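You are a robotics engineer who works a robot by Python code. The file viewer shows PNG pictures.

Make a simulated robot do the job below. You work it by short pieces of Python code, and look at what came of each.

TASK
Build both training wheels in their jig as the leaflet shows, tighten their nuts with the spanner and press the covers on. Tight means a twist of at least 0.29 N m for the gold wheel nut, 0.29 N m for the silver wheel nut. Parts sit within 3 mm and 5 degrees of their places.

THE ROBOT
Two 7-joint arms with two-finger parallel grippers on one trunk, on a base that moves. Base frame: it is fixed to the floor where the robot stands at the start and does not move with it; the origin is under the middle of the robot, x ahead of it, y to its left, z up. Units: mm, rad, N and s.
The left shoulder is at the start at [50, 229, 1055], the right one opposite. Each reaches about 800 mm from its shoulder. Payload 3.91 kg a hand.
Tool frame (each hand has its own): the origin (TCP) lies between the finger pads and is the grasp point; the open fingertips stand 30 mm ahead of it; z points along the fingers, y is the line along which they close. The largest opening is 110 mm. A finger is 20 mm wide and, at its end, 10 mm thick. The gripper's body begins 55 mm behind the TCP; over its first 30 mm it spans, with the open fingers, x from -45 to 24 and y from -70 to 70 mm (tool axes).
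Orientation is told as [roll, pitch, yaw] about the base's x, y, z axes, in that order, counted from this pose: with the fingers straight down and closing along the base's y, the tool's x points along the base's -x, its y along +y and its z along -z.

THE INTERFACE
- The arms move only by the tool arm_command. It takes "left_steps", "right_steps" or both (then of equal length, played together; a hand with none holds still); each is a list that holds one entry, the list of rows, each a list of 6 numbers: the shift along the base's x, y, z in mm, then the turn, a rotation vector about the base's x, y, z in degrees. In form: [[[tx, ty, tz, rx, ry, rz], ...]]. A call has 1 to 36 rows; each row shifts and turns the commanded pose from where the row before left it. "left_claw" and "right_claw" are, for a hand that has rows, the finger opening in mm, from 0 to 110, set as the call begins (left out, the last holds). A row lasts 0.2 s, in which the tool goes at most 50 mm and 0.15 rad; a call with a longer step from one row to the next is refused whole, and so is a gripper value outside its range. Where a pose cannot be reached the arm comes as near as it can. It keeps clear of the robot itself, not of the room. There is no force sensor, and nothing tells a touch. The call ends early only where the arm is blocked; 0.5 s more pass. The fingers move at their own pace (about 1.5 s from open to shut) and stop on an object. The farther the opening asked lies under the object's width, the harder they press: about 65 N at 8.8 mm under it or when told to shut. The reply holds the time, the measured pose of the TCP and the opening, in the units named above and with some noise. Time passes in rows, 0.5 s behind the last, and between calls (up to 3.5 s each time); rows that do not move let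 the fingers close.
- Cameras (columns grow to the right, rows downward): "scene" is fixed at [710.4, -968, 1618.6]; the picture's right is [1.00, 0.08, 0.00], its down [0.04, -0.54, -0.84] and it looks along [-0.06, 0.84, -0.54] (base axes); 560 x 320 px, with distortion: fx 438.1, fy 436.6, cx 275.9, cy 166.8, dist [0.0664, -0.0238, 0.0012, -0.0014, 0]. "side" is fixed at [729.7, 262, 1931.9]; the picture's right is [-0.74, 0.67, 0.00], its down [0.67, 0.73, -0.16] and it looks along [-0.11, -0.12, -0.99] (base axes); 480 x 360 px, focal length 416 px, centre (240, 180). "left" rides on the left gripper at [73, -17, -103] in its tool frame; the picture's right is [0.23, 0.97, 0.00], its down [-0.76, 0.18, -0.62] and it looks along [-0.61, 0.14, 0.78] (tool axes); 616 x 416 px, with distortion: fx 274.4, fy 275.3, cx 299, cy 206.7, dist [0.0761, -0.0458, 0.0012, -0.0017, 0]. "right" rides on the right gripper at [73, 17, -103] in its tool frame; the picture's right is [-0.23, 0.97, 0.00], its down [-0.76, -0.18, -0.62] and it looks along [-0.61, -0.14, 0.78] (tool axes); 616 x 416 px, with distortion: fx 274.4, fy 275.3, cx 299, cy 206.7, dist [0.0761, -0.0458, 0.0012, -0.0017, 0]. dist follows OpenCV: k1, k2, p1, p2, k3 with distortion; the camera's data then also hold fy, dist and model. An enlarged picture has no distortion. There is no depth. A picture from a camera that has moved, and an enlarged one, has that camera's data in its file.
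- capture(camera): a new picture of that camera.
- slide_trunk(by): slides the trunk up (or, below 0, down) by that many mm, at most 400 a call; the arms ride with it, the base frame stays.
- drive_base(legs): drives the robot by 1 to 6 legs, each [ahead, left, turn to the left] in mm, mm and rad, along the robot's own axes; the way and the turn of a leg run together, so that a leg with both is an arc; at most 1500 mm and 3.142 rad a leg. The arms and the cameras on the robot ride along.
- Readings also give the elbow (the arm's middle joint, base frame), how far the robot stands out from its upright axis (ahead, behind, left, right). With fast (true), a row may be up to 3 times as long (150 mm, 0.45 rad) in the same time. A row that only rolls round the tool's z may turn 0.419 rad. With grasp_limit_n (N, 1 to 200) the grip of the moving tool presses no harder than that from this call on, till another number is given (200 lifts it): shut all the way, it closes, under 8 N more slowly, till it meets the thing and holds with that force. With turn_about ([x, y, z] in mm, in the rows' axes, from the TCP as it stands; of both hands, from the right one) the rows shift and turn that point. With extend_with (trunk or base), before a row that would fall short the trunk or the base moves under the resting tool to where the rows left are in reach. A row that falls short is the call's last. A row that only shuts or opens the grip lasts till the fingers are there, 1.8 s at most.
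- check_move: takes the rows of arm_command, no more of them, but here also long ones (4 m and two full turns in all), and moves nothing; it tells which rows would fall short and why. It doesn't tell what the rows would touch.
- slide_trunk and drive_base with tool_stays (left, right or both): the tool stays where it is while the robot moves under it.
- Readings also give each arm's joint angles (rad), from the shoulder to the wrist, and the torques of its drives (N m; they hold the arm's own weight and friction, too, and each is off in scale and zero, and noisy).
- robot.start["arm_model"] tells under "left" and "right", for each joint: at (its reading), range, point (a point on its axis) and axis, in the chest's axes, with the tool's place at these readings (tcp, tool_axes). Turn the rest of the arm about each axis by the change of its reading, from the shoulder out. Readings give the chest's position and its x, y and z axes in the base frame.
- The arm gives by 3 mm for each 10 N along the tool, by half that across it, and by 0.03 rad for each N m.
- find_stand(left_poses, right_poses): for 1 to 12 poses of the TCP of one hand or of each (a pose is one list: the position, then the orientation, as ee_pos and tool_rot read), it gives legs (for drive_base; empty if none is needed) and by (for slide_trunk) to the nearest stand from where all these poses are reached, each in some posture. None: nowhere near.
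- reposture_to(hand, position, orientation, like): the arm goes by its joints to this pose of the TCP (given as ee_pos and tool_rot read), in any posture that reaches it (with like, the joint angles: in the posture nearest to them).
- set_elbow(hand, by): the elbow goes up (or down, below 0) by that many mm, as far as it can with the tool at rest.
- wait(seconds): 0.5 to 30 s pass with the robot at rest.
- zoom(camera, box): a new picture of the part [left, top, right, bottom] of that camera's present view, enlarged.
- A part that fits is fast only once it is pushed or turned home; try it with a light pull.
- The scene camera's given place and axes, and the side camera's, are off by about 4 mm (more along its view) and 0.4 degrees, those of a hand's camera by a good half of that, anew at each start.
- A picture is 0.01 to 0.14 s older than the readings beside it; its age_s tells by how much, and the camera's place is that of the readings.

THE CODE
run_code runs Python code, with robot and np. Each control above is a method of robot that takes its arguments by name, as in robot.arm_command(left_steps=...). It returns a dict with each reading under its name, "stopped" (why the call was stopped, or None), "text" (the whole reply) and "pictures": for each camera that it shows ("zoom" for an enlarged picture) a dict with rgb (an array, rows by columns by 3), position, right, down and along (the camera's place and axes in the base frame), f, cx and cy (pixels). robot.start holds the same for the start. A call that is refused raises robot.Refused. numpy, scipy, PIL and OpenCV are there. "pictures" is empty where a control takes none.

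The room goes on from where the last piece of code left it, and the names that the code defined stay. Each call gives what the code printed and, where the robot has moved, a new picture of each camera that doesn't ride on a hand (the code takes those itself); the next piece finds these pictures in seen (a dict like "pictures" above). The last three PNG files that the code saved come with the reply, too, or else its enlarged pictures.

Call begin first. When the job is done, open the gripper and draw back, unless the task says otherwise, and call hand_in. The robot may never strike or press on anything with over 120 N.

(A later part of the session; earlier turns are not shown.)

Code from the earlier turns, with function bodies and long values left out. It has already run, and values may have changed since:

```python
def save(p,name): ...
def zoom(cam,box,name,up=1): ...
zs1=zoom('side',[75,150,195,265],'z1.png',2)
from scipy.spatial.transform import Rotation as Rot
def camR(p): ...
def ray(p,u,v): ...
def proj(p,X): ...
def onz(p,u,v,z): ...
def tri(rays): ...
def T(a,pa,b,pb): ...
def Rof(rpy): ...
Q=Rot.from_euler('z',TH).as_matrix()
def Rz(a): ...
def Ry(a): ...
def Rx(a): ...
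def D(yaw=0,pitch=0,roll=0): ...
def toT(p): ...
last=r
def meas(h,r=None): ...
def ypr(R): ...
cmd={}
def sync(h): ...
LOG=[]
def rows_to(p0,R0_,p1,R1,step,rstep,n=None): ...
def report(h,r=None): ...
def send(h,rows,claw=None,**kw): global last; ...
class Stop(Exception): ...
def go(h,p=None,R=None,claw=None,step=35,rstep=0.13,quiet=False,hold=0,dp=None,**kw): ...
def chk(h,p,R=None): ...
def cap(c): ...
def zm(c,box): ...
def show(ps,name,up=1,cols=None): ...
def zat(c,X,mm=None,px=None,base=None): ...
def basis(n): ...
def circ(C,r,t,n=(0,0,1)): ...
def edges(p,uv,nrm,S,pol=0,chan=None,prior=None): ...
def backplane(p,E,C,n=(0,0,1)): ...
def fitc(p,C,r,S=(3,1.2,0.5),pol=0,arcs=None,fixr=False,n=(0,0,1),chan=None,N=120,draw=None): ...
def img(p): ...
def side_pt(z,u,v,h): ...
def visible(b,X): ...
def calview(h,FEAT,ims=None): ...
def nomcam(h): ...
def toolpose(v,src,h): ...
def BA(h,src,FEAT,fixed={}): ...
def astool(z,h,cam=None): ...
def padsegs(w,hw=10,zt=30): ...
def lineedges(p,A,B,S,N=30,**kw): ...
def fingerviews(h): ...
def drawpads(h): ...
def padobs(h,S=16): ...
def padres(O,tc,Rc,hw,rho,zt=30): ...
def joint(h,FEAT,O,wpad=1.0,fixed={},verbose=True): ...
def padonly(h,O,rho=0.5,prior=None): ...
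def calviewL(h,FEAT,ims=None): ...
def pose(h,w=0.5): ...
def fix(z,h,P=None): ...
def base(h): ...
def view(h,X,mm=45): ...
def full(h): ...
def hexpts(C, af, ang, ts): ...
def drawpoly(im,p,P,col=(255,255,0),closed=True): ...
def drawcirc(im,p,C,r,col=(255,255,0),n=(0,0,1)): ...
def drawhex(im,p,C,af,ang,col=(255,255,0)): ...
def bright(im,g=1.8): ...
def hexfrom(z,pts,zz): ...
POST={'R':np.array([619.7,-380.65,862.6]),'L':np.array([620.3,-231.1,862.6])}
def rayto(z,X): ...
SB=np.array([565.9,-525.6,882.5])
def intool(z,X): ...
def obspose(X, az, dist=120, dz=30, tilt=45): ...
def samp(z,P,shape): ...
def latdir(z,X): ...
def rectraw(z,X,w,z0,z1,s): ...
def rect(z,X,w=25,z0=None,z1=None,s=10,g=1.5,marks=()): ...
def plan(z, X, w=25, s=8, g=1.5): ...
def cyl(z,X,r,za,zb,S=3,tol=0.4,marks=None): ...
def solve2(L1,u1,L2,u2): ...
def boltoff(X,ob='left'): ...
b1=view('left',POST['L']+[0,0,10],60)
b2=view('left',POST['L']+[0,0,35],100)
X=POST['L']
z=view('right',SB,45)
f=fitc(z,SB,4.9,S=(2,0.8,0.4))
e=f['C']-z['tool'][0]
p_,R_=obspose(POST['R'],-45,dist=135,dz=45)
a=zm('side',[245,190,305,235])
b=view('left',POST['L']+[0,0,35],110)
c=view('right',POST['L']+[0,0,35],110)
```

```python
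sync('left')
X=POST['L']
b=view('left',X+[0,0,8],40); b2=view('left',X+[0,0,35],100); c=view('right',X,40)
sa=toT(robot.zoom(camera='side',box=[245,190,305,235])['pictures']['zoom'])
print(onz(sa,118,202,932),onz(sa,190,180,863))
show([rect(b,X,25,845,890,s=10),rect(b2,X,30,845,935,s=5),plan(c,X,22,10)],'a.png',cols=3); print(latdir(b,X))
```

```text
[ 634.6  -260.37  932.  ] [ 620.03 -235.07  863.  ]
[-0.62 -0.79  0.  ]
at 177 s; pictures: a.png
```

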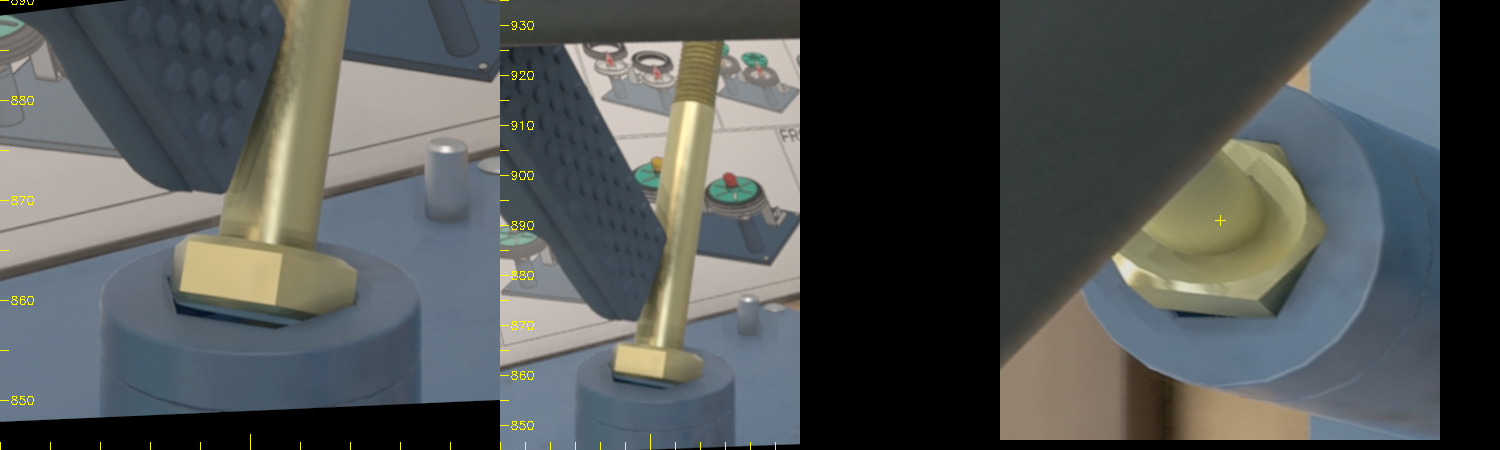

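```python
def go(h,p=None,R=None,claw=None,step=35,rstep=0.13,quiet=False,hold=0,dp=None,tol=7,**kw):
    p0,Ra=cmd[h]
    p=p0.copy() if p is None else np.array(p,float)
    if dp is not None: p=p+np.array(dp,float)
    R=Ra if R is None else R
    rows=rows_to(p0,Ra,p,R,step,rstep)
    if np.linalg.norm(p-p0)>25 or Rot.from_matrix(R@Ra.T).magnitude()>0.15:
        t=robot.check_move(**{h+'_steps':[rows[:36]]})['text']
        if 'every row is in reach' not in t: print(t); raise Stop('not in reach')
    r=send(h,rows+[[0]*6]*hold,claw,**kw); cmd[h]=(p,R)
    m=meas(h); LOG.append((h,p,R,m[0],m[1]))
    bad=np.linalg.norm(m[0]-p)>tol or np.degrees(Rot.from_matrix(m[1]@R.T).magnitude())>3
    if not quiet or r['stopped'] or bad: report(h)
    if r['stopped'] or bad:
        print(r['text']); raise Stop(r['stopped'] or 'off aim')
    return m[0]-p
go('right',dp=[-0.6,-0.5,-4],hold=3,step=2)
o=boltoff(POST['R'])
for i in range(3):
    if np.abs(o).max()<0.2: break
    go('right',dp=[-o[0]*0.8,-o[1]*0.8,0],hold=2); o=boltoff(POST['R'])
go('right',dp=[0,0,-5],hold=3,step=1)
o=boltoff(POST['R'])
```

```text
right t=178.6 pos [ 619.46 -381.19  941.3 ] ypr [45.01  0.29  0.11] err [ 0.36 -0.04  0.3 ] rerr [-0.12  0.28  0.01] w 8.8 q [1.484, 0.541, -1.497, 1.922, -1.628, 1.625, -2.543] 
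{'C': array([ 619.4, -381. ,  862.6]), 'r': 15.71579266232249, 'inl': np.float64(0.84), 'rms': 0.067} {'u': 0.15, 'r': 5.12, 'g': (7.5, 16.0)} {'u': 1.2, 'r': 4.98, 'g': (10.3, 11.9)} {'u': 1.1, 'r': 15.93, 'g': (16.3, 16.5)} offset [-0.09 -0.05]
right t=180.3 pos [ 619.22 -380.56  934.7 ] ypr [45.01  0.29  0.11] err [ 0.12  0.59 -1.3 ] rerr [-0.12  0.28  0.01] w 8.8 q [1.475, 0.541, -1.504, 1.922, -1.639, 1.618, -2.545] 
{'C': array([ 618.94, -380.78,  862.6 ]), 'r': 15.648348053294223, 'inl': np.float64(0.82), 'rms': 0.068} {'u': -0.17, 'r': 5.1, 'g': (11.3, 14.2)} {'u': 1.05, 'r': 4.97, 'g': (10.9, 12.2)} {'u': 0.92, 'r': 15.9, 'g': (16.3, 19.2)} offset [-0.06 -0.16]
at 180 s; pictures: scene, side, a.png
```

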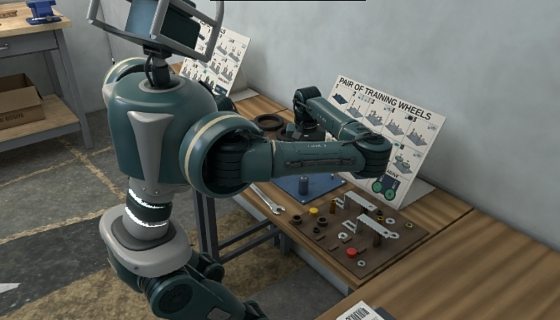

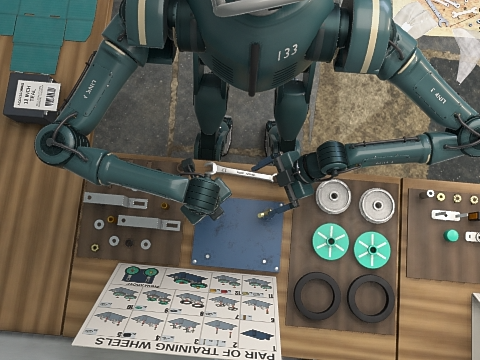

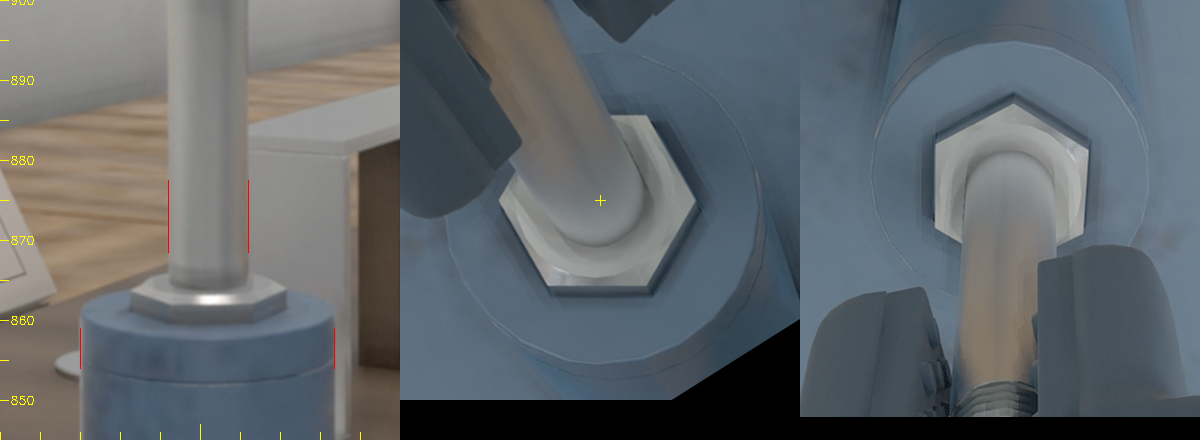

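```python
go('right',dp=[0,0,-4.5],hold=3,step=1)
go('right',claw=30,hold=2,quiet=True)
go('right',dp=[0,0,60],step=15,quiet=True)
b1=view('left',POST['R']+[0,0,35],100)
go('right',[650,-330,1010],D(-60),hold=3)
G0=np.array([634,-256,927.])
c=view('right',G0-[5,-10,25],90); b2=view('left',POST['L']+[0,0,35],100)
show([rect(b1,POST['R'],25,845,945,s=4),bright(img(c)),full('right'),b2],'a.png')
```

```text
right t=182.0 pos [ 618.58 -380.37  933.6 ] ypr [45.01  0.29  0.06] err [-0.52  0.78  2.1 ] rerr [-0.16  0.24  0.01] w 8.8 q [1.47, 0.539, -1.508, 1.92, -1.646, 1.613, -2.545] 
right t=188.1 pos [ 651.18 -329.25 1010.3 ] ypr [-59.79   0.17  -0.06] err [1.18 0.75 0.3 ] rerr [0.12 0.14 0.21] w 29.9 q [1.639, 0.349, -1.47, 1.686, -1.491, 1.684, -0.747]
at 188 s; pictures: scene, side, a.png
```

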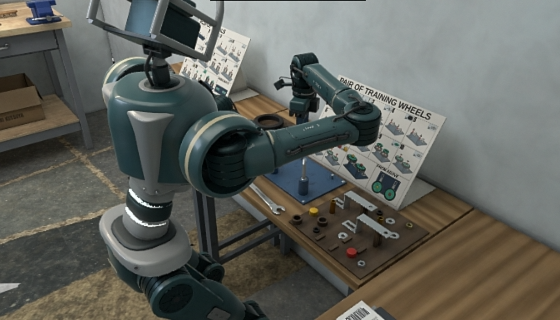

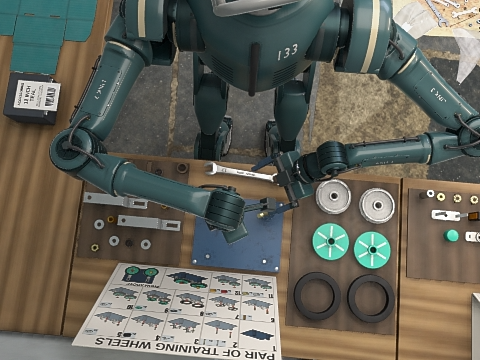

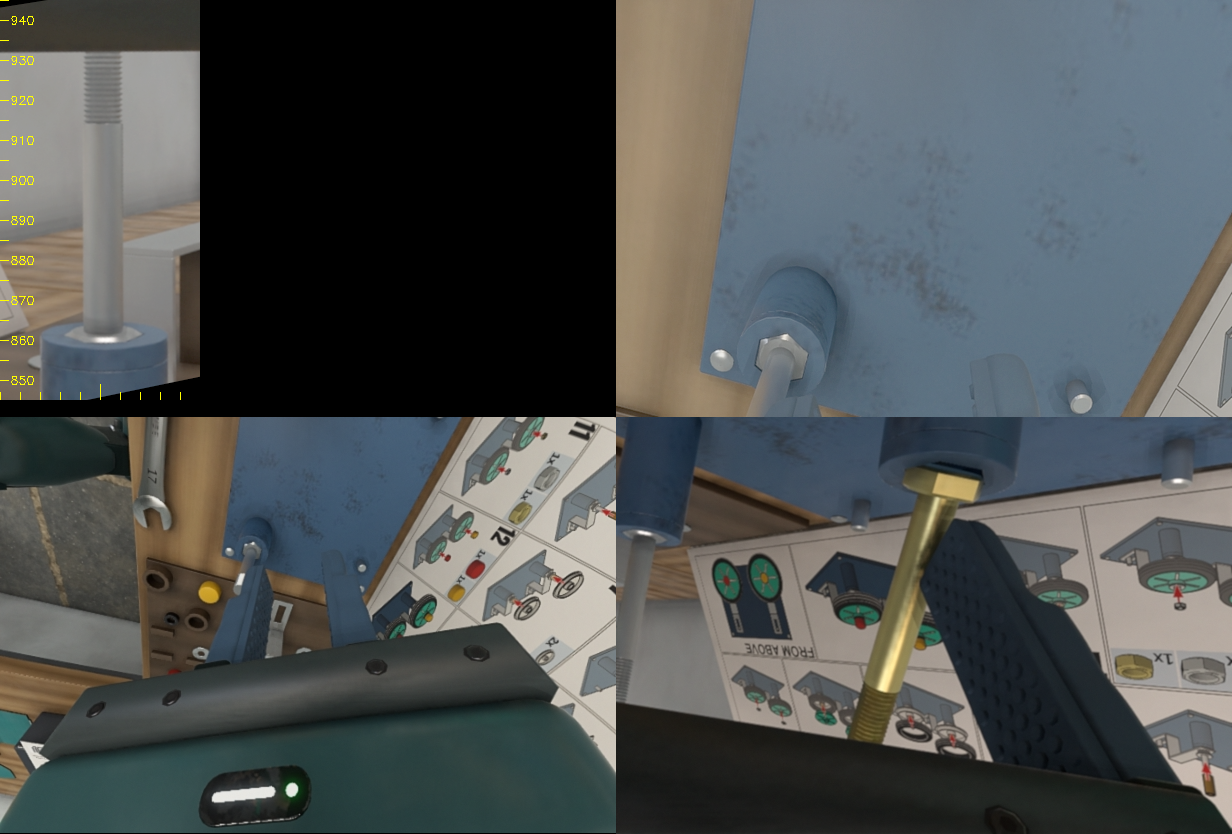

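```python
Rg=D(-60,23); ax=-Rg[:,2]; print(ax)
go('right',G0+ax*65,Rg,claw=34,step=20,hold=3)
c=view('right',G0-ax*25,70)
im=bright(img(c)); drawpoly(im,c,[G0,G0-ax*70]); drawcirc(im,c,G0,5,n=ax)
b2=view('left',POST['L']+[0,0,35],100); im2=img(b2); drawpoly(im2,b2,[G0,G0-ax*70])
show([im,im2,full('right')],'a.png')
```

```text
[ 0.2  -0.34  0.92]
right t=189.6 pos [ 646.04 -277.52  986.  ] ypr [-60.02  22.69   0.  ] err [-0.66  0.47 -0.83] rerr [-0.27 -0.16 -0.02] w 33.8 q [1.457, 0.34, -1.36, 1.588, -1.377, 1.482, -0.845]
at 190 s; pictures: scene, side, a.png
```

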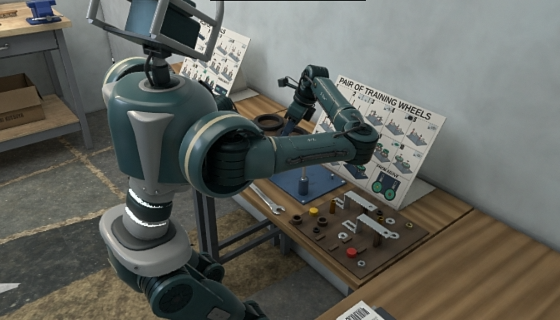

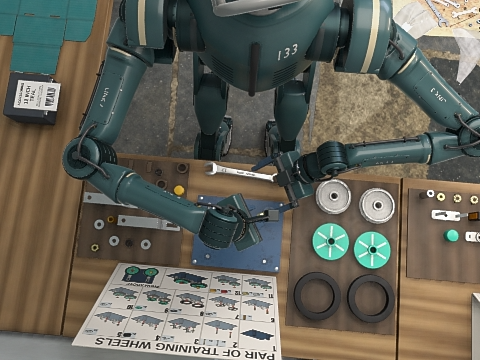

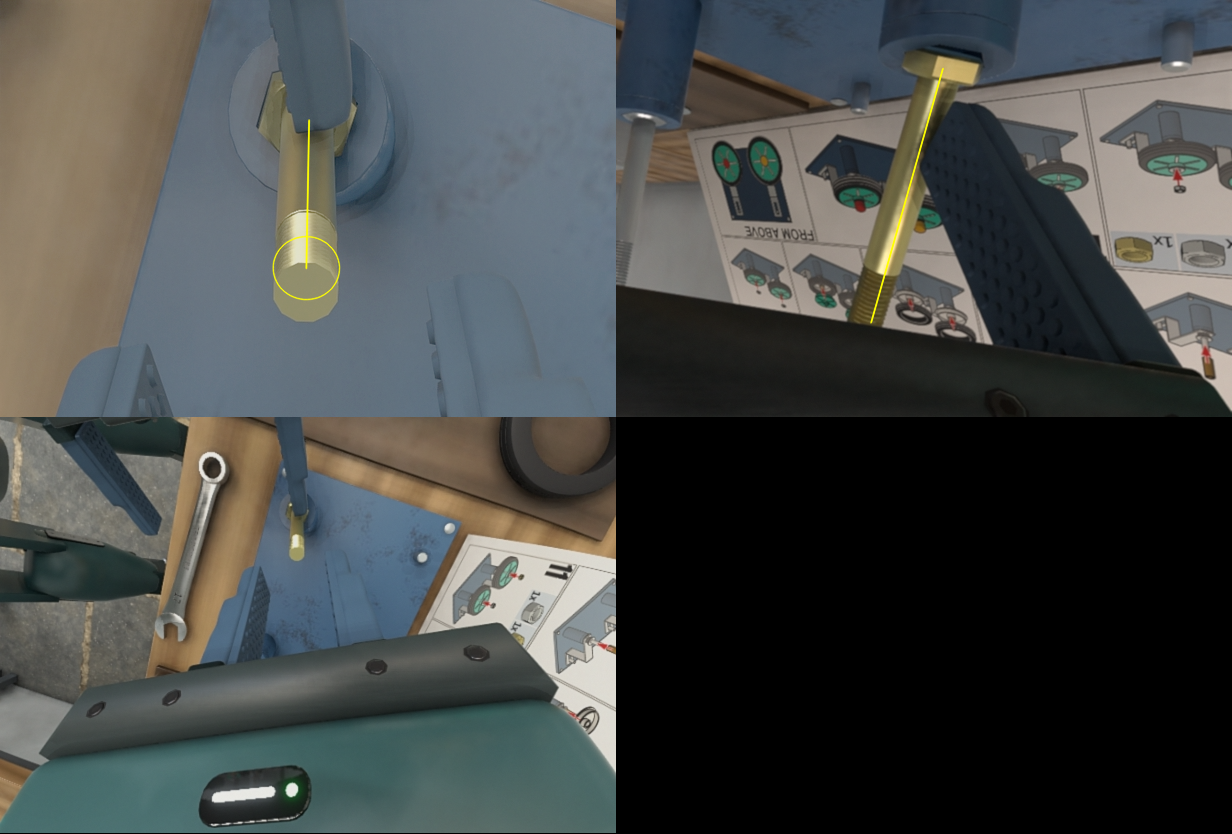

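```python
o_,d_=ray(c,306,292); B0=np.array([620.8,-232.5,865])
ts=np.linspace(100,220,2401); P=o_+ts[:,None]*d_; dist=np.linalg.norm(P-B0,axis=1); k=np.argmin(np.abs(dist[:1900]-70)); G1=P[k]; a1=(G1-B0)/np.linalg.norm(G1-B0); print(G1,a1,np.degrees(np.arccos(a1[2])),np.degrees(np.arctan2(a1[1],a1[0])))
assert np.linalg.norm(G1-G0)<8
tilt=np.degrees(np.arccos(a1[2])); az=np.degrees(np.arctan2(a1[1],a1[0])); Rg=D(az,tilt)
go('right',G1+a1*45,Rg,step=15,quiet=True)
go('right',G1+a1*4,step=10,hold=3)
c=view('right',G1-a1*10,50); f=fitc(c,G1,4.9,S=(2,.8,.4),n=a1); print(f,intool(c,f['C'])); e=intool(c,f['C'])
go('right',dp=Rg[:,1]*e[1],hold=1)
go('right',claw=0,hold=3,grasp_limit_n=20)
Rl=cmd['left'][1]
back=-Rl[:,2].copy(); back[2]=0; back/=np.linalg.norm(back)
go('left',dp=back*20,step=4)
go('left',dp=back*70+[0,0,10],step=15,hold=2)
show([bright(img(c)),view('left',POST['L']+[0,0,20],80)],'a.png')
```

```text
[ 635.1  -259.19  928.09] [ 0.2  -0.38  0.9 ] 25.64001154865839 -61.82252608795747
right t=192.2 pos [ 636.87 -259.58  931.  ] ypr [-61.74  25.61   0.23] err [ 0.95  1.14 -0.7 ] rerr [ 0.07 -0.2  -0.01] w 33.8 q [1.349, 0.328, -1.407, 1.602, -1.457, 1.358, -0.827] 
{'C': array([ 635.37, -259.56,  927.87]), 'r': 4.908629119441992, 'inl': np.float64(0.94), 'rms': 0.052} [-0.6  -0.63  3.56]
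right t=192.7 pos [ 636.95 -259.79  931.2 ] ypr [-61.74  25.61   0.23] err [ 1.59  1.23 -0.5 ] rerr [ 0.07 -0.2  -0.01] w 33.8 q [1.349, 0.328, -1.407, 1.602, -1.457, 1.358, -0.827] 
right t=195.5 pos [ 634.18 -261.32  931.2 ] ypr [-61.68  25.84   0.17] err [-1.18 -0.3  -0.5 ] rerr [ 0.25 -0.04  0.07] w 9.2 q [1.346, 0.33, -1.405, 1.604, -1.454, 1.358, -0.829] 
left t=196.8 pos [ 552.08 -217.34  901.3 ] ypr [-64.43 -45.26  -0.34] err [ 1.85 -0.93  0.3 ] rerr [-0.   -0.    0.11] w 110.0 q [1.15, 1.079, -1.585, 2.421, 0.902, -0.709, 0.356] 
left hand would fall short: row 5 (row 5: joint 4 at its end (1 is at the shoulder); short by 8.0 mm and 0.0 rad; the last pose is in reach with the trunk moved by 50.0 mm; with extend_with the robot looks for a place from which the rows are in reach)
Traceback (most recent call last):
  File "code38", line 14, in <module>
    go('left',dp=back*70+[0,0,10],step=15,hold=2)
    ~~^^^^^^^^^^^^^^^^^^^^^^^^^^^^^^^^^^^^^^^^^^^
  File "code35", line 10, in go
    if 'every row is in reach' not in t: print(t); raise Stop('not in reach')
                                                   ^^^^^^^^^^^^^^^^^^^^^^^^^^
Stop: not in reach
at 197 s; pictures: scene, side, 429_zoom.png
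```

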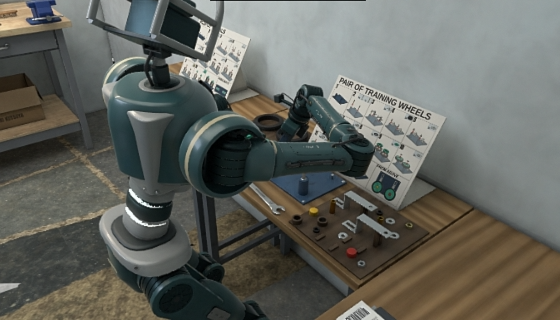

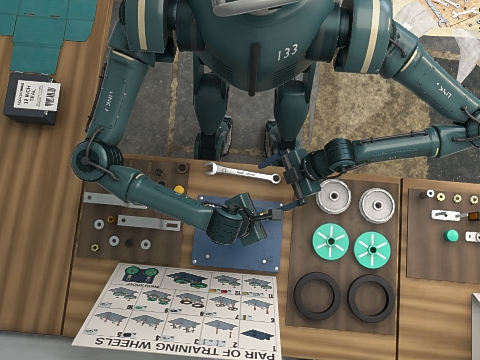

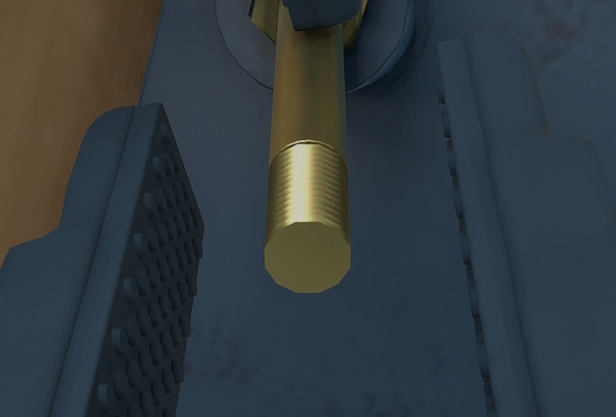

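```python
p_,R_=obspose(POST['L'],-90,dist=135,dz=45)
go('left',p_,R_,step=20,hold=1)
go('right',dp=[0,0,14],step=3,hold=1)
go('right',[POST['L'][0],POST['L'][1],951],D(az),step=6,rstep=0.08,hold=3)
def boltoff2(X,zb,ob='left'):
    a=view('right',X+[0,0,5],45); b=view(ob,X+[0,0,20],70); ma=[];mb=[]
    La=latdir(a,X); Lb=latdir(b,X); azc=np.degrees(np.arctan2(-La[0],La[1]))
    f=fitc(a,X,15.7,S=(2,1,0.4),arcs=[(azc-110,azc+110)])
    ca=cyl(a,X,5,zb+9,zb+18,marks=ma,tol=0.25); cb=cyl(b,X,5,zb+9,zb+16,marks=mb,tol=0.25); pb=cyl(b,X,15.8,854,859,marks=mb)
    print(f,ca,cb,pb,La,Lb)
    show([rect(b,X,25,845,915,s=7,marks=mb),plan(a,X,20,10),bright(img(a))[:,100:500]],'a.png',cols=3)
    return a,b
a,b=boltoff2(POST['L'],870)
```

```text
left t=198.6 pos [619.56 -96.68 908.9 ] ypr [-89.64 -44.86   0.11] err [-0.74 -0.58  1.3 ] rerr [ 0.14 -0.08  0.44] w 110.0 q [1.248, 1.227, -1.51, 1.92, 2.107, -0.942, -1.169] 
right t=199.9 pos [ 636.34 -260.59  945.  ] ypr [-61.68  25.84   0.17] err [ 0.99  0.43 -0.7 ] rerr [ 0.25 -0.04  0.07] w 9.1 q [1.368, 0.33, -1.389, 1.609, -1.435, 1.377, -0.819] 
right t=201.8 pos [ 620.67 -231.1   951.  ] ypr [-62.02  -0.23   0.06] err [0.37 0.   0.  ] rerr [-0.18 -0.16 -0.2 ] w 9.1 q [1.559, 0.063, -1.557, 1.559, -1.587, 1.585, -0.559] 
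{'C': array([ 619.37, -231.02,  862.6 ]), 'r': 15.8267702582388, 'inl': np.float64(0.86), 'rms': 0.066} {'u': -0.23, 'r': 4.95, 'g': (24.5, 34.6)} {'u': -0.25, 'r': 5.03, 'g': (38.4, 18.6)} {'u': 1.3, 'r': 15.78, 'g': (4.9, 13.3)} [-0.97 -0.24  0.  ] [-1.   -0.07  0.  ]
at 202 s; pictures: scene, side, a.png
```

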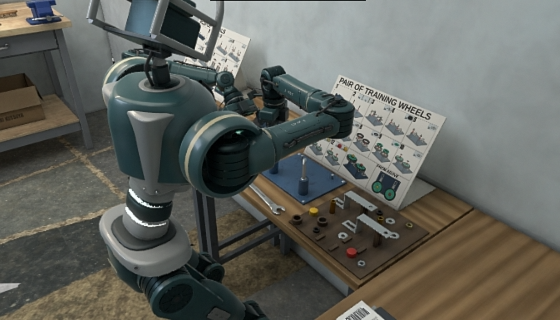

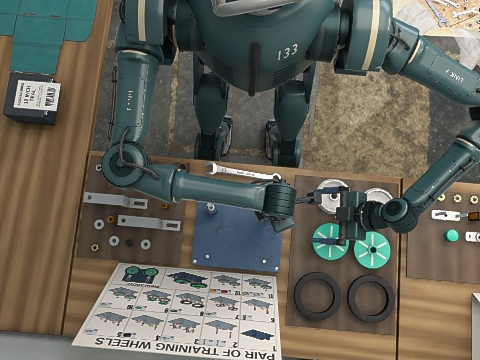

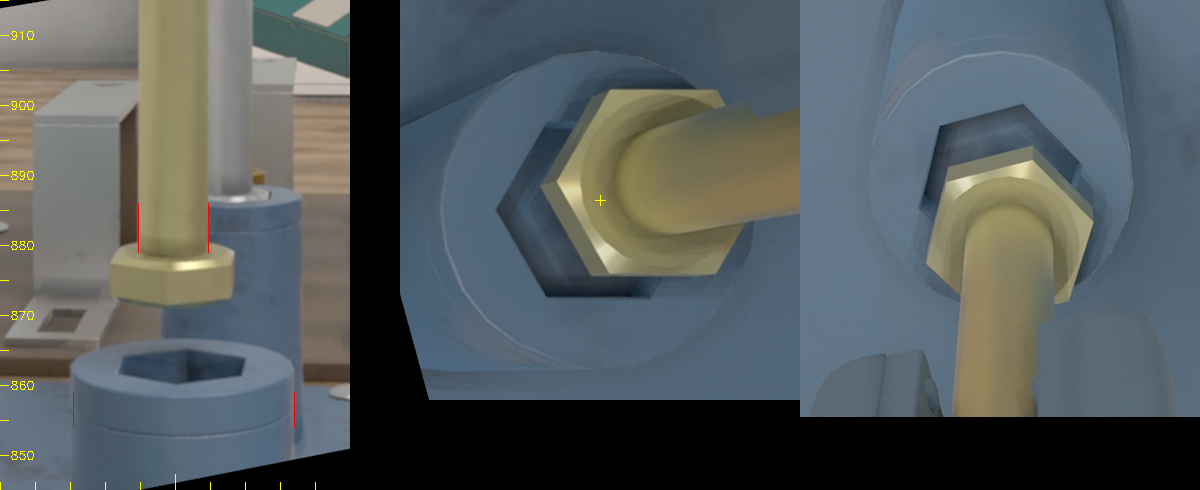

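```python
go('right',R=D(az+60),hold=1,quiet=True)
go('right',dp=[0,0,-6],hold=3,step=3)
o=boltoff(POST['L'])
go('right',dp=[-o[0],-o[1],-2.5],hold=3,step=2)
o=boltoff(POST['L'])
for i in range(4):
    if np.abs(o).max()<0.22: break
    go('right',dp=[-o[0]*0.6,-o[1]*0.6,0],hold=2); o=boltoff(POST['L'])
go('right',dp=[0,0,-5],hold=3,step=1)
o=boltoff(POST['L'])
```

```text
right t=205.0 pos [ 620.29 -230.48  944.2 ] ypr [-1.69 -0.17  0.11] err [-0.01  0.62 -0.8 ] rerr [ 0.11 -0.18  0.13] w 9.1 q [1.552, 0.066, -1.569, 1.56, -1.593, 1.567, -1.609] 
{'C': array([ 619.08, -230.97,  862.6 ]), 'r': 15.78927226445427, 'inl': np.float64(0.88), 'rms': 0.061} {'u': -0.38, 'r': 4.95, 'g': (10.1, 15.9)} {'u': -0.37, 'r': 5.05, 'g': (45.1, 20.3)} {'u': 1.3, 'r': 15.73, 'g': (5.4, 14.0)} offset [1.66 0.14]
right t=206.1 pos [ 619.44 -230.37  943.5 ] ypr [-1.69 -0.17  0.11] err [0.8  0.87 1.  ] rerr [ 0.11 -0.18  0.13] w 9.1 q [1.55, 0.066, -1.573, 1.567, -1.595, 1.566, -1.604] 
{'C': array([ 619.57, -231.17,  862.6 ]), 'r': 15.79626197974002, 'inl': np.float64(0.89), 'rms': 0.064} {'u': -0.05, 'r': 5.03, 'g': (7.8, 13.3)} {'u': 1.35, 'r': 5.03, 'g': (27.7, 19.9)} {'u': 1.28, 'r': 15.75, 'g': (5.7, 14.5)} offset [-0.1   0.36]
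right t=206.8 pos [ 619.5 -230.3  943.3] ypr [-1.69 -0.17  0.11] err [0.81 1.15 0.8 ] rerr [ 0.11 -0.18  0.13] w 9.1 q [1.548, 0.066, -1.573, 1.567, -1.595, 1.564, -1.604] 
{'C': array([ 619.65, -231.3 ,  862.6 ]), 'r': 15.801546451313135, 'inl': np.float64(0.88), 'rms': 0.064} {'u': 0.03, 'r': 5.0, 'g': (10.7, 13.9)} {'u': 1.33, 'r': 5.05, 'g': (26.7, 19.0)} {'u': 1.25, 'r': 15.78, 'g': (4.9, 13.7)} offset [-0.11  0.39]
right t=207.5 pos [ 620.54 -231.39  941.7 ] ypr [-1.69 -0.17  0.11] err [ 1.78  0.3  -0.8 ] rerr [ 0.11 -0.18  0.13] w 9.1 q [1.548, 0.068, -1.573, 1.566, -1.597, 1.564, -1.607] 
{'C': array([ 619.16, -231.37,  862.6 ]), 'r': 15.747401064722146, 'inl': np.float64(0.86), 'rms': 0.062} {'u': 0.5, 'r': 4.97, 'g': (8.8, 13.8)} {'u': 0.58, 'r': 5.05, 'g': (34.6, 20.9)} {'u': 1.3, 'r': 15.73, 'g': (5.6, 14.0)} offset [ 0.73 -0.14]
right t=208.2 pos [ 619.92 -230.    943.6 ] ypr [-1.69 -0.17  0.11] err [1.6 1.6 1.1] rerr [ 0.11 -0.18  0.13] w 9.1 q [1.548, 0.066, -1.573, 1.566, -1.597, 1.564, -1.604] 
{'C': array([ 620.93, -230.5 ,  862.6 ]), 'r': 15.901423105327673, 'inl': np.float64(0.89), 'rms': 0.065} {'u': -1.1, 'r': 4.97, 'g': (13.2, 12.5)} {'u': 1.25, 'r': 5.02, 'g': (26.4, 18.1)} {'u': 1.25, 'r': 15.78, 'g': (4.9, 12.5)} offset [-0.03  0.37]
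right t=208.9 pos [ 619.84 -229.93  943.7 ] ypr [-1.69 -0.17  0.11] err [1.51 1.89 1.2 ] rerr [ 0.11 -0.18  0.13] w 9.1 q [1.548, 0.066, -1.573, 1.566, -1.597, 1.564, -1.604] 
{'C': array([ 620.95, -230.53,  862.6 ]), 'r': 15.903475523413467, 'inl': np.float64(0.86), 'rms': 0.068} {'u': -1.18, 'r': 5.0, 'g': (11.9, 13.2)} {'u': 1.33, 'r': 5.05, 'g': (25.9, 18.5)} {'u': 1.28, 'r': 15.75, 'g': (5.1, 13.0)} offset [-0.09  0.49]
right t=210.6 pos [ 618.74 -230.54  936.8 ] ypr [-1.69 -0.4   0.34] err [ 0.4   1.28 -0.7 ] rerr [ 0.33 -0.41  0.13] w 9.1 q [1.541, 0.07, -1.58, 1.574, -1.607, 1.555, -1.6] 
{'C': array([ 619.04, -230.63,  862.6 ]), 'r': 15.751405897498787, 'inl': np.float64(0.85), 'rms': 0.063} {'u': 0.22, 'r': 5.1, 'g': (8.7, 13.8)} {'u': 1.55, 'r': 5.02, 'g': (25.3, 18.3)} {'u': 1.5, 'r': 15.72, 'g': (5.6, 12.8)} offset [-0.03 -0.35]
at 211 s; pictures: scene, side, a.png
```

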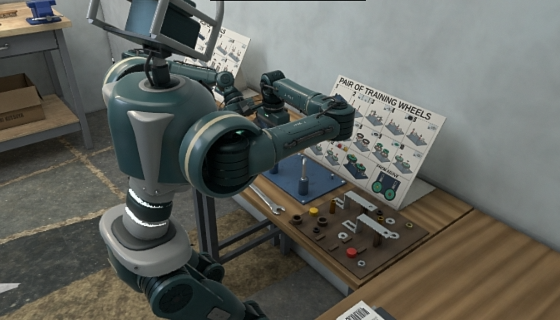

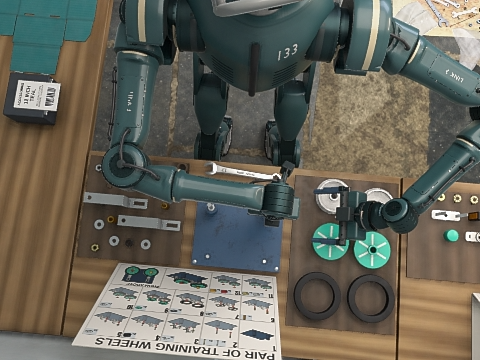

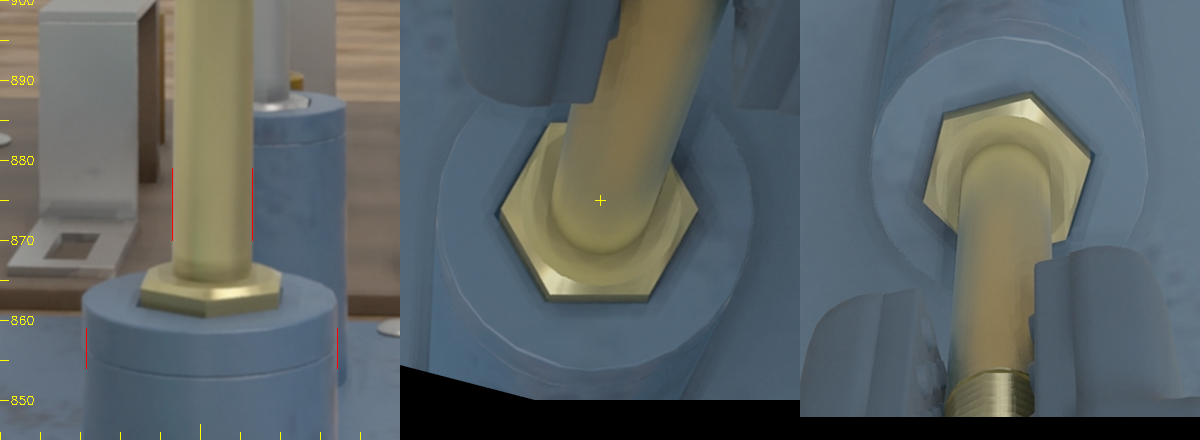

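```python
go('right',dp=[0,0.3,-5],hold=3,step=1)
go('right',claw=30,hold=2,quiet=True)
go('right',dp=[0,0,60],step=15,quiet=True,hold=2)
b2=view('left',POST['L']+[0,0,35],100); r1=rect(b2,POST['L'],30,845,945,s=4)
c=bright(img(view('right',POST['L']+[0,0,30],60)))
go('right',[620,-400,995],D(0),quiet=True)
go('right',[660,-620,960],D(0),claw=50,hold=3)
z1=view('right',[620,-640,850],110); z2=view('right',[675,-560,850],130)
show([r1,c,z1,z2],'a.png'); show(full('right'),'b.png',1.5)
```

```text
right t=212.5 pos [ 619.07 -230.17  936.1 ] ypr [-1.86 -0.17  0.11] err [0.74 1.34 3.6 ] rerr [ 0.11 -0.18 -0.04] w 9.1 q [1.538, 0.066, -1.583, 1.566, -1.607, 1.555, -1.604] 
right t=218.6 pos [ 660.89 -621.56  959.2 ] ypr [ 0.14 -0.06 -0.  ] err [ 0.89 -1.56 -0.8 ] rerr [ 0.   -0.06  0.14] w 49.9 q [1.497, 1.129, -1.45, 1.84, -1.587, 1.632, -2.429]
at 219 s; pictures: scene, side, a.png, b.png
```

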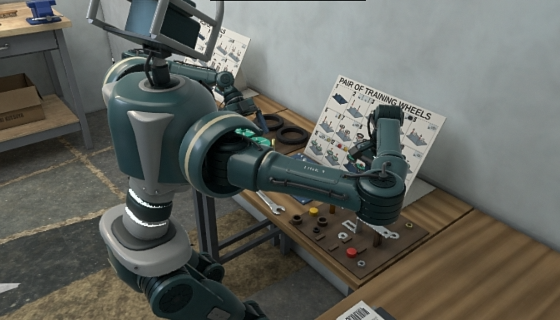

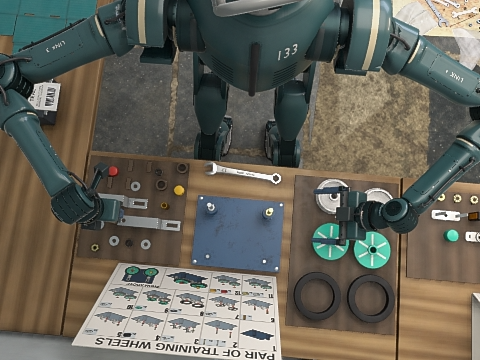

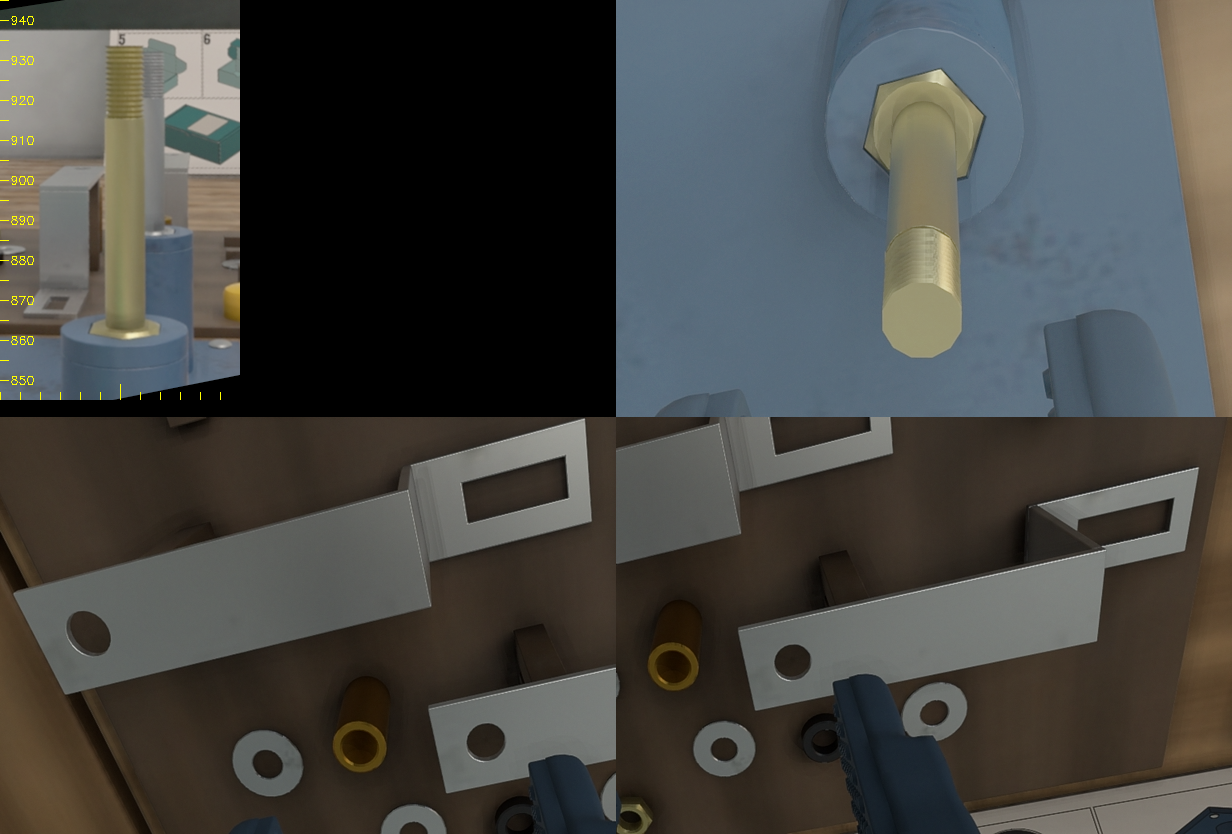

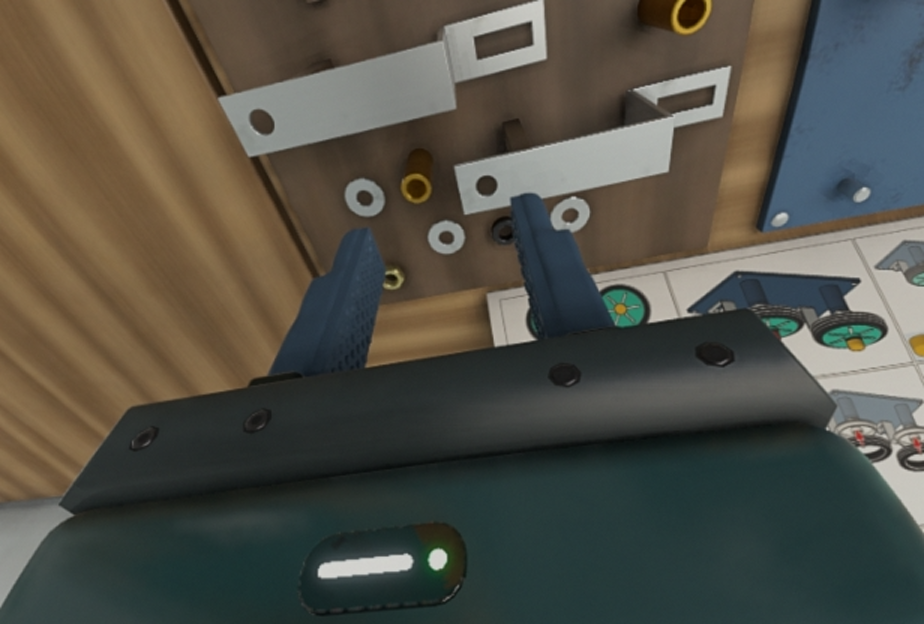

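```python
def yawof(h): return ypr(cmd[h][1])[0]
def spin(h,deg,quiet=True):
    p,R=cmd[h]; n=max(1,int(np.ceil(abs(deg)/20))); axw=Q@(-R[:,2])
    rows=[[0,0,0]+list(map(float,axw*deg/n))]*n
    t=robot.check_move(**{h+'_steps':[rows]})['text']
    if 'every row is in reach' not in t: print(t); raise Stop('not in reach')
    r=send(h,rows+[[0]*6]); cmd[h]=(p,Rot.from_rotvec(-R[:,2]*np.radians(deg)).as_matrix()@R)
    m=meas(h); bad=np.linalg.norm(m[0]-p)>7 or np.degrees(Rot.from_matrix(m[1]@cmd[h][1].T).magnitude())>3
    if not quiet or bad or r['stopped']: report(h)
    if bad or r['stopped']: print(r['text']); raise Stop('spin')
ims=[]
go('right',[690,-560,995],D(0),claw=100,quiet=True)
PIN={}
for nm in 'RL':
    go('right',[735,POST[nm][1],985],D(0),hold=3,quiet=True) if nm=='R' else go('right',[700,-300,985],D(0),hold=3,quiet=True)
    X=np.array([746,POST[nm][1],823.]); z=view('right',X,30); im=bright(img(z)); f=fitc(z,X,3.8,S=(2.5,1,.4),pol=-1,draw=im); print(nm,f); PIN[nm]=f['C']; ims.append(im)
    X=POST[nm]*[1,1,0]+[0,0,932.8]
go('right',[660,-500,995],quiet=True)
go('right',[622,-643,960],claw=42,quiet=True)
spin('right',-270)
go('right',[622,-643,915],hold=3)
H1=np.array([622,-698,863.5]); z=view('right',H1+[0,20,0],90); im=bright(img(z)); f=fitc(z,H1,5.5,S=(3,1,.4),pol=1,draw=im); print(f)
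show(ims+[im,full('right')],'a.png')
```

```text
R {'C': array([ 746.45, -381.36,  823.  ]), 'r': 4.579942910413373, 'inl': np.float64(1.0), 'rms': 0.017}
L {'C': array([ 745.64, -231.11,  823.  ]), 'r': 4.5683799839904875, 'inl': np.float64(0.98), 'rms': 0.017}
right t=230.6 pos [ 623.26 -642.39  915.1 ] ypr [89.93 -0.23  0.17] err [1.26 0.61 0.1 ] rerr [ 0.23  0.17 -0.07] w 41.9 q [1.29, 1.262, -1.377, 1.953, -1.672, 1.534, 2.265] 
None
at 231 s; pictures: scene, side, a.png
```

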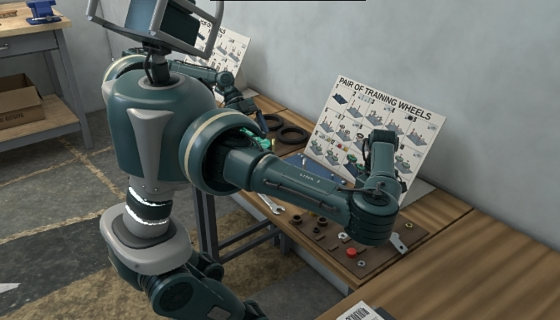

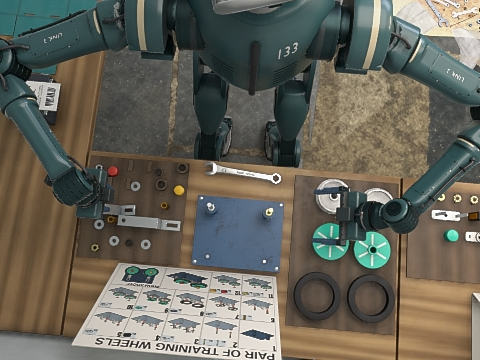

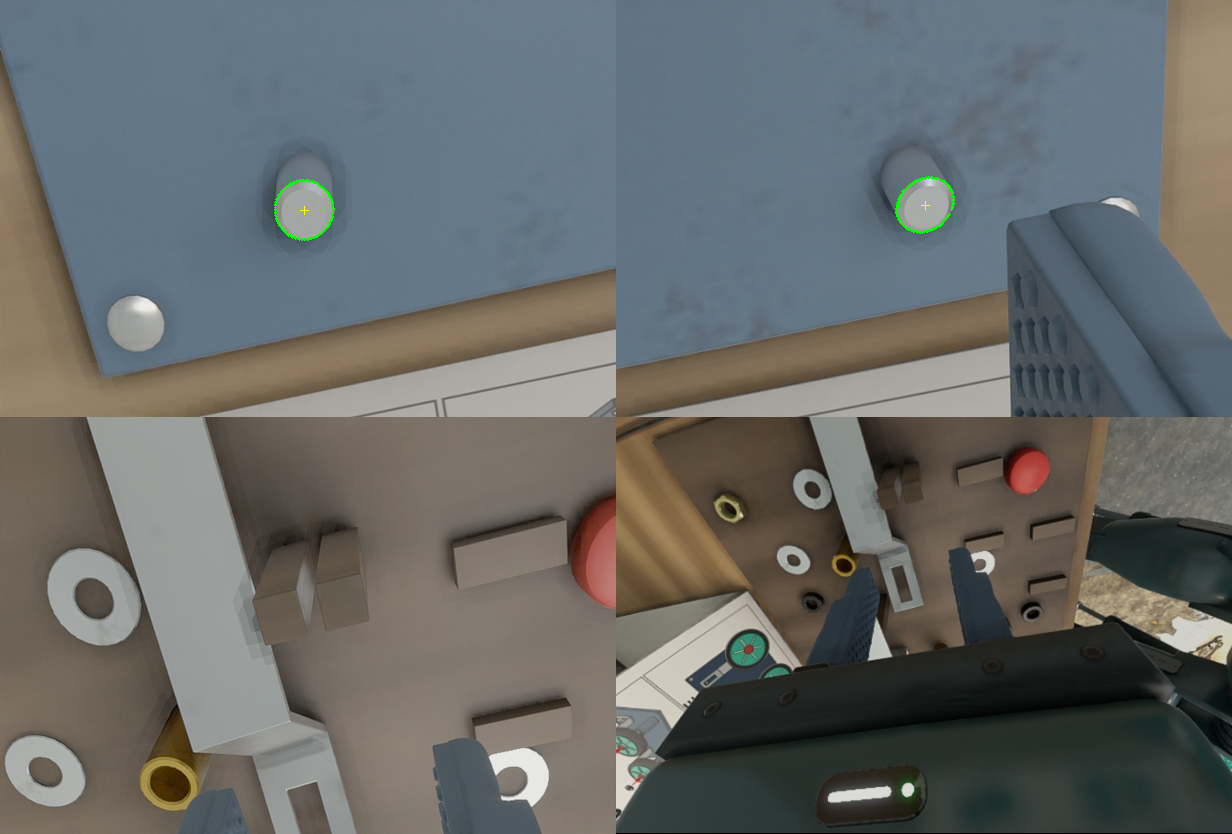

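```python
for l in LOG[-7:]: print(l[0],l[1],l[3],ypr(l[2]),ypr(l[4]))
print(last['text'])
a=zm('side',[55,150,195,265]); b=zm('scene',[310,190,430,280])
show([a],'a.png',2); show([b],'b.png',2)
```

```text
right [ 660. -620.  960.] [ 660.89 -621.56  959.2 ] [0. 0. 0.] [ 0.14 -0.06 -0.  ]
right [ 690. -560.  995.] [ 689.88 -560.19  996.8 ] [0. 0. 0.] [ 0.03  0.06 -0.11]
right [ 735.   -380.65  985.  ] [ 737.12 -380.29  985.2 ] [0. 0. 0.] [ 0.14 -0.06 -0.11]
right [ 700. -300.  985.] [ 700.43 -300.23  984.8 ] [0. 0. 0.] [ 0.03 -0.06  0.  ]
right [ 660. -500.  995.] [ 661.55 -498.96  996.5 ] [0. 0. 0.] [0.14 0.11 0.23]
right [ 622. -643.  960.] [ 623.73 -643.5   959.5 ] [0. 0. 0.] [-0.09 -0.    0.34]
right [ 622. -643.  915.] [ 623.26 -642.39  915.1 ] [90.  0.  0.] [89.93 -0.23  0.17]
time_s: 230.6
left_ee_pos: [521.6, 348.5, 907.6]
left_tool_rot: [0.005, -0.785, -0.82]
left_gripper_width: 110.0
left_joint angles: [1.241, 1.222, -1.518, 1.913, 2.101, -0.93, -1.176]
left_joint torques: [7.87, 2.21, 5.72, 1.26, 0.58, 0.27, 0.08]
left_elbow: [139.6, 413.3, 1109.5]
right_ee_pos: [893.6, -51.0, 915.1]
right_tool_rot: [0.003, -0.004, 2.313]
right_gripper_width: 41.9
right_joint angles: [1.29, 1.262, -1.377, 1.953, -1.672, 1.534, 2.265]
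right_joint torques: [8.27, 4.0, 6.27, 0.31, 0.06, 0.04, -0.07]
right_elbow: [836.7, -347.6, 1120.2]
right joints allow a turn about the tool's z of: [0.698, -5.236]
trunk travel left (down, up): [-366.0, 137.0]
robot x, y, heading: [364.0, -72.7, 0.751]
stands out: [474.0, 295.0, 576.0, 583.0]
chest position: [364.9, -74.8, 1146.2]
chest axes: [[0.7314, 0.682, 0.0], [-0.682, 0.7314, 0.0], [0.0, 0.0, 1.0]]
at 231 s; pictures: a.png, b.png
```

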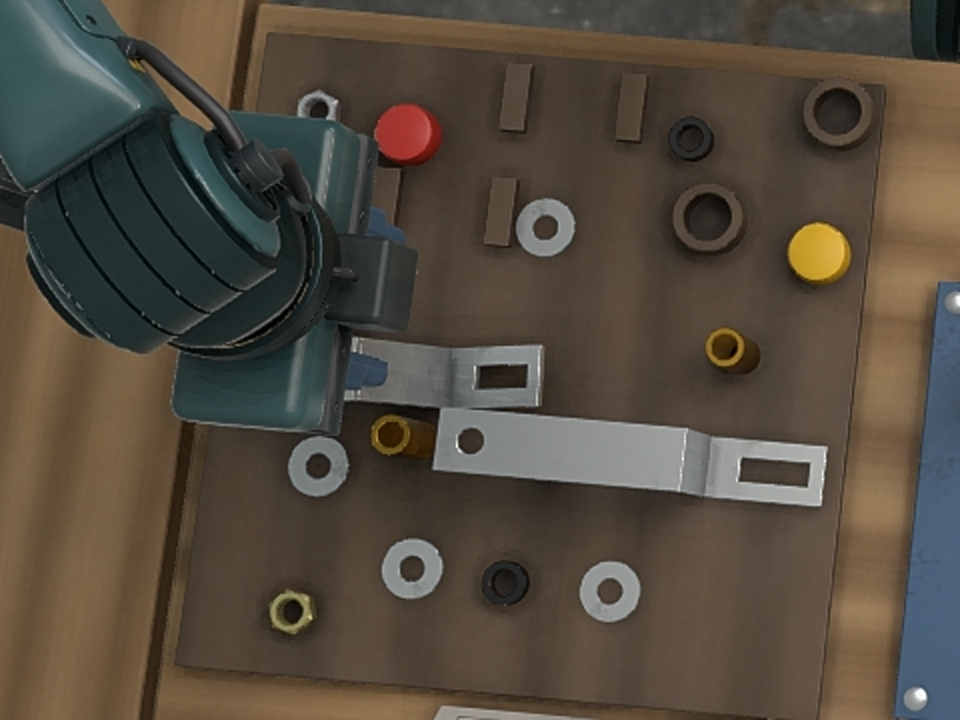

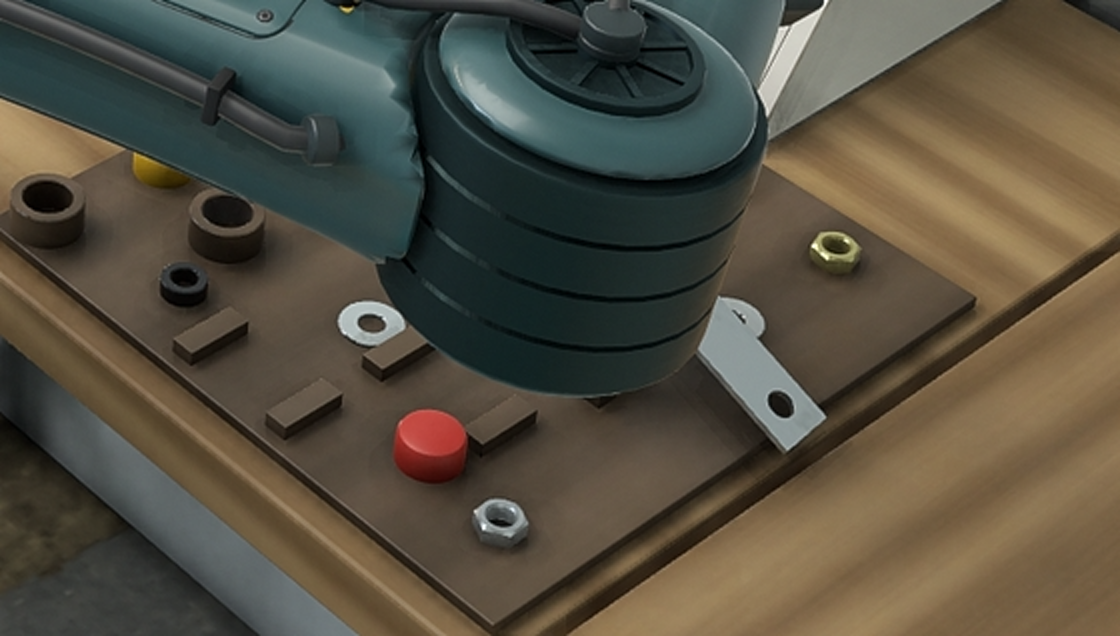

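```python
print('t219 hole1',fitc(z1,onz(z1,88,216,863.5),5.5,S=(2,1,.4)),'hole2',fitc(z2,onz(z2,792-616,661-417,863.5),5.5,S=(2,1,.4)))
print('t0 side',side_pt(zs1,194,297,863.5),side_pt(zs1,408,440,863.5),' now hole2',onz(a,469/2,440/2,863.5))
print('t219 corners',[onz(z1,u,v-417,863.5) for u,v in [(16,594),(66,694),(431,606),(408,490)]])
print('props',[onz(z,u,v-417,860.5) for u,v in [(255,598),(298,588),(303,635),(268,645),(323,580),(360,573),(368,620),(330,630)]])
go('right',[650,-680,985],hold=3)
zz=view('right',[645,-660,830],170); show([bright(img(zz),1.4)],'a.png',1.8)
```

```text
t219 hole1 {'C': array([ 621.74, -697.6 ,  863.5 ]), 'r': 5.47653585831716, 'inl': np.float64(1.0), 'rms': 0.028} hole2 {'C': array([ 672.79, -602.34,  863.5 ]), 'r': 5.458391944338742, 'inl': np.float64(0.97), 'rms': 0.048}
t0 side [ 621.53 -700.34  863.5 ] [ 672.32 -604.53  863.5 ]  now hole2 [ 672.38 -605.18  863.5 ]
t219 corners [array([ 609.13, -710.76,  863.5 ]), array([ 634.49, -711.19,  863.5 ]), array([ 634.58, -610.06,  863.5 ]), array([ 609.15, -610.07,  863.5 ])]
props [array([ 632.43, -682.4 ,  860.5 ]), array([ 622.9 , -682.26,  860.5 ]), array([ 624.37, -672.77,  860.5 ]), array([ 632.55, -672.44,  860.5 ]), array([ 617.33, -682.59,  860.5 ]), array([ 609.41, -682.17,  860.5 ]), array([ 609.68, -672.65,  860.5 ]), array([ 618.28, -672.47,  860.5 ])]
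right t=231.9 pos [ 650.43 -680.96  986.  ] ypr [89.93 -0.23  0.17] err [ 0.43 -0.96  1.  ] rerr [ 0.23  0.17 -0.07] w 41.9 q [1.41, 1.246, -1.285, 1.796, -1.587, 1.714, 2.121]
at 232 s; pictures: scene, side, a.png
```

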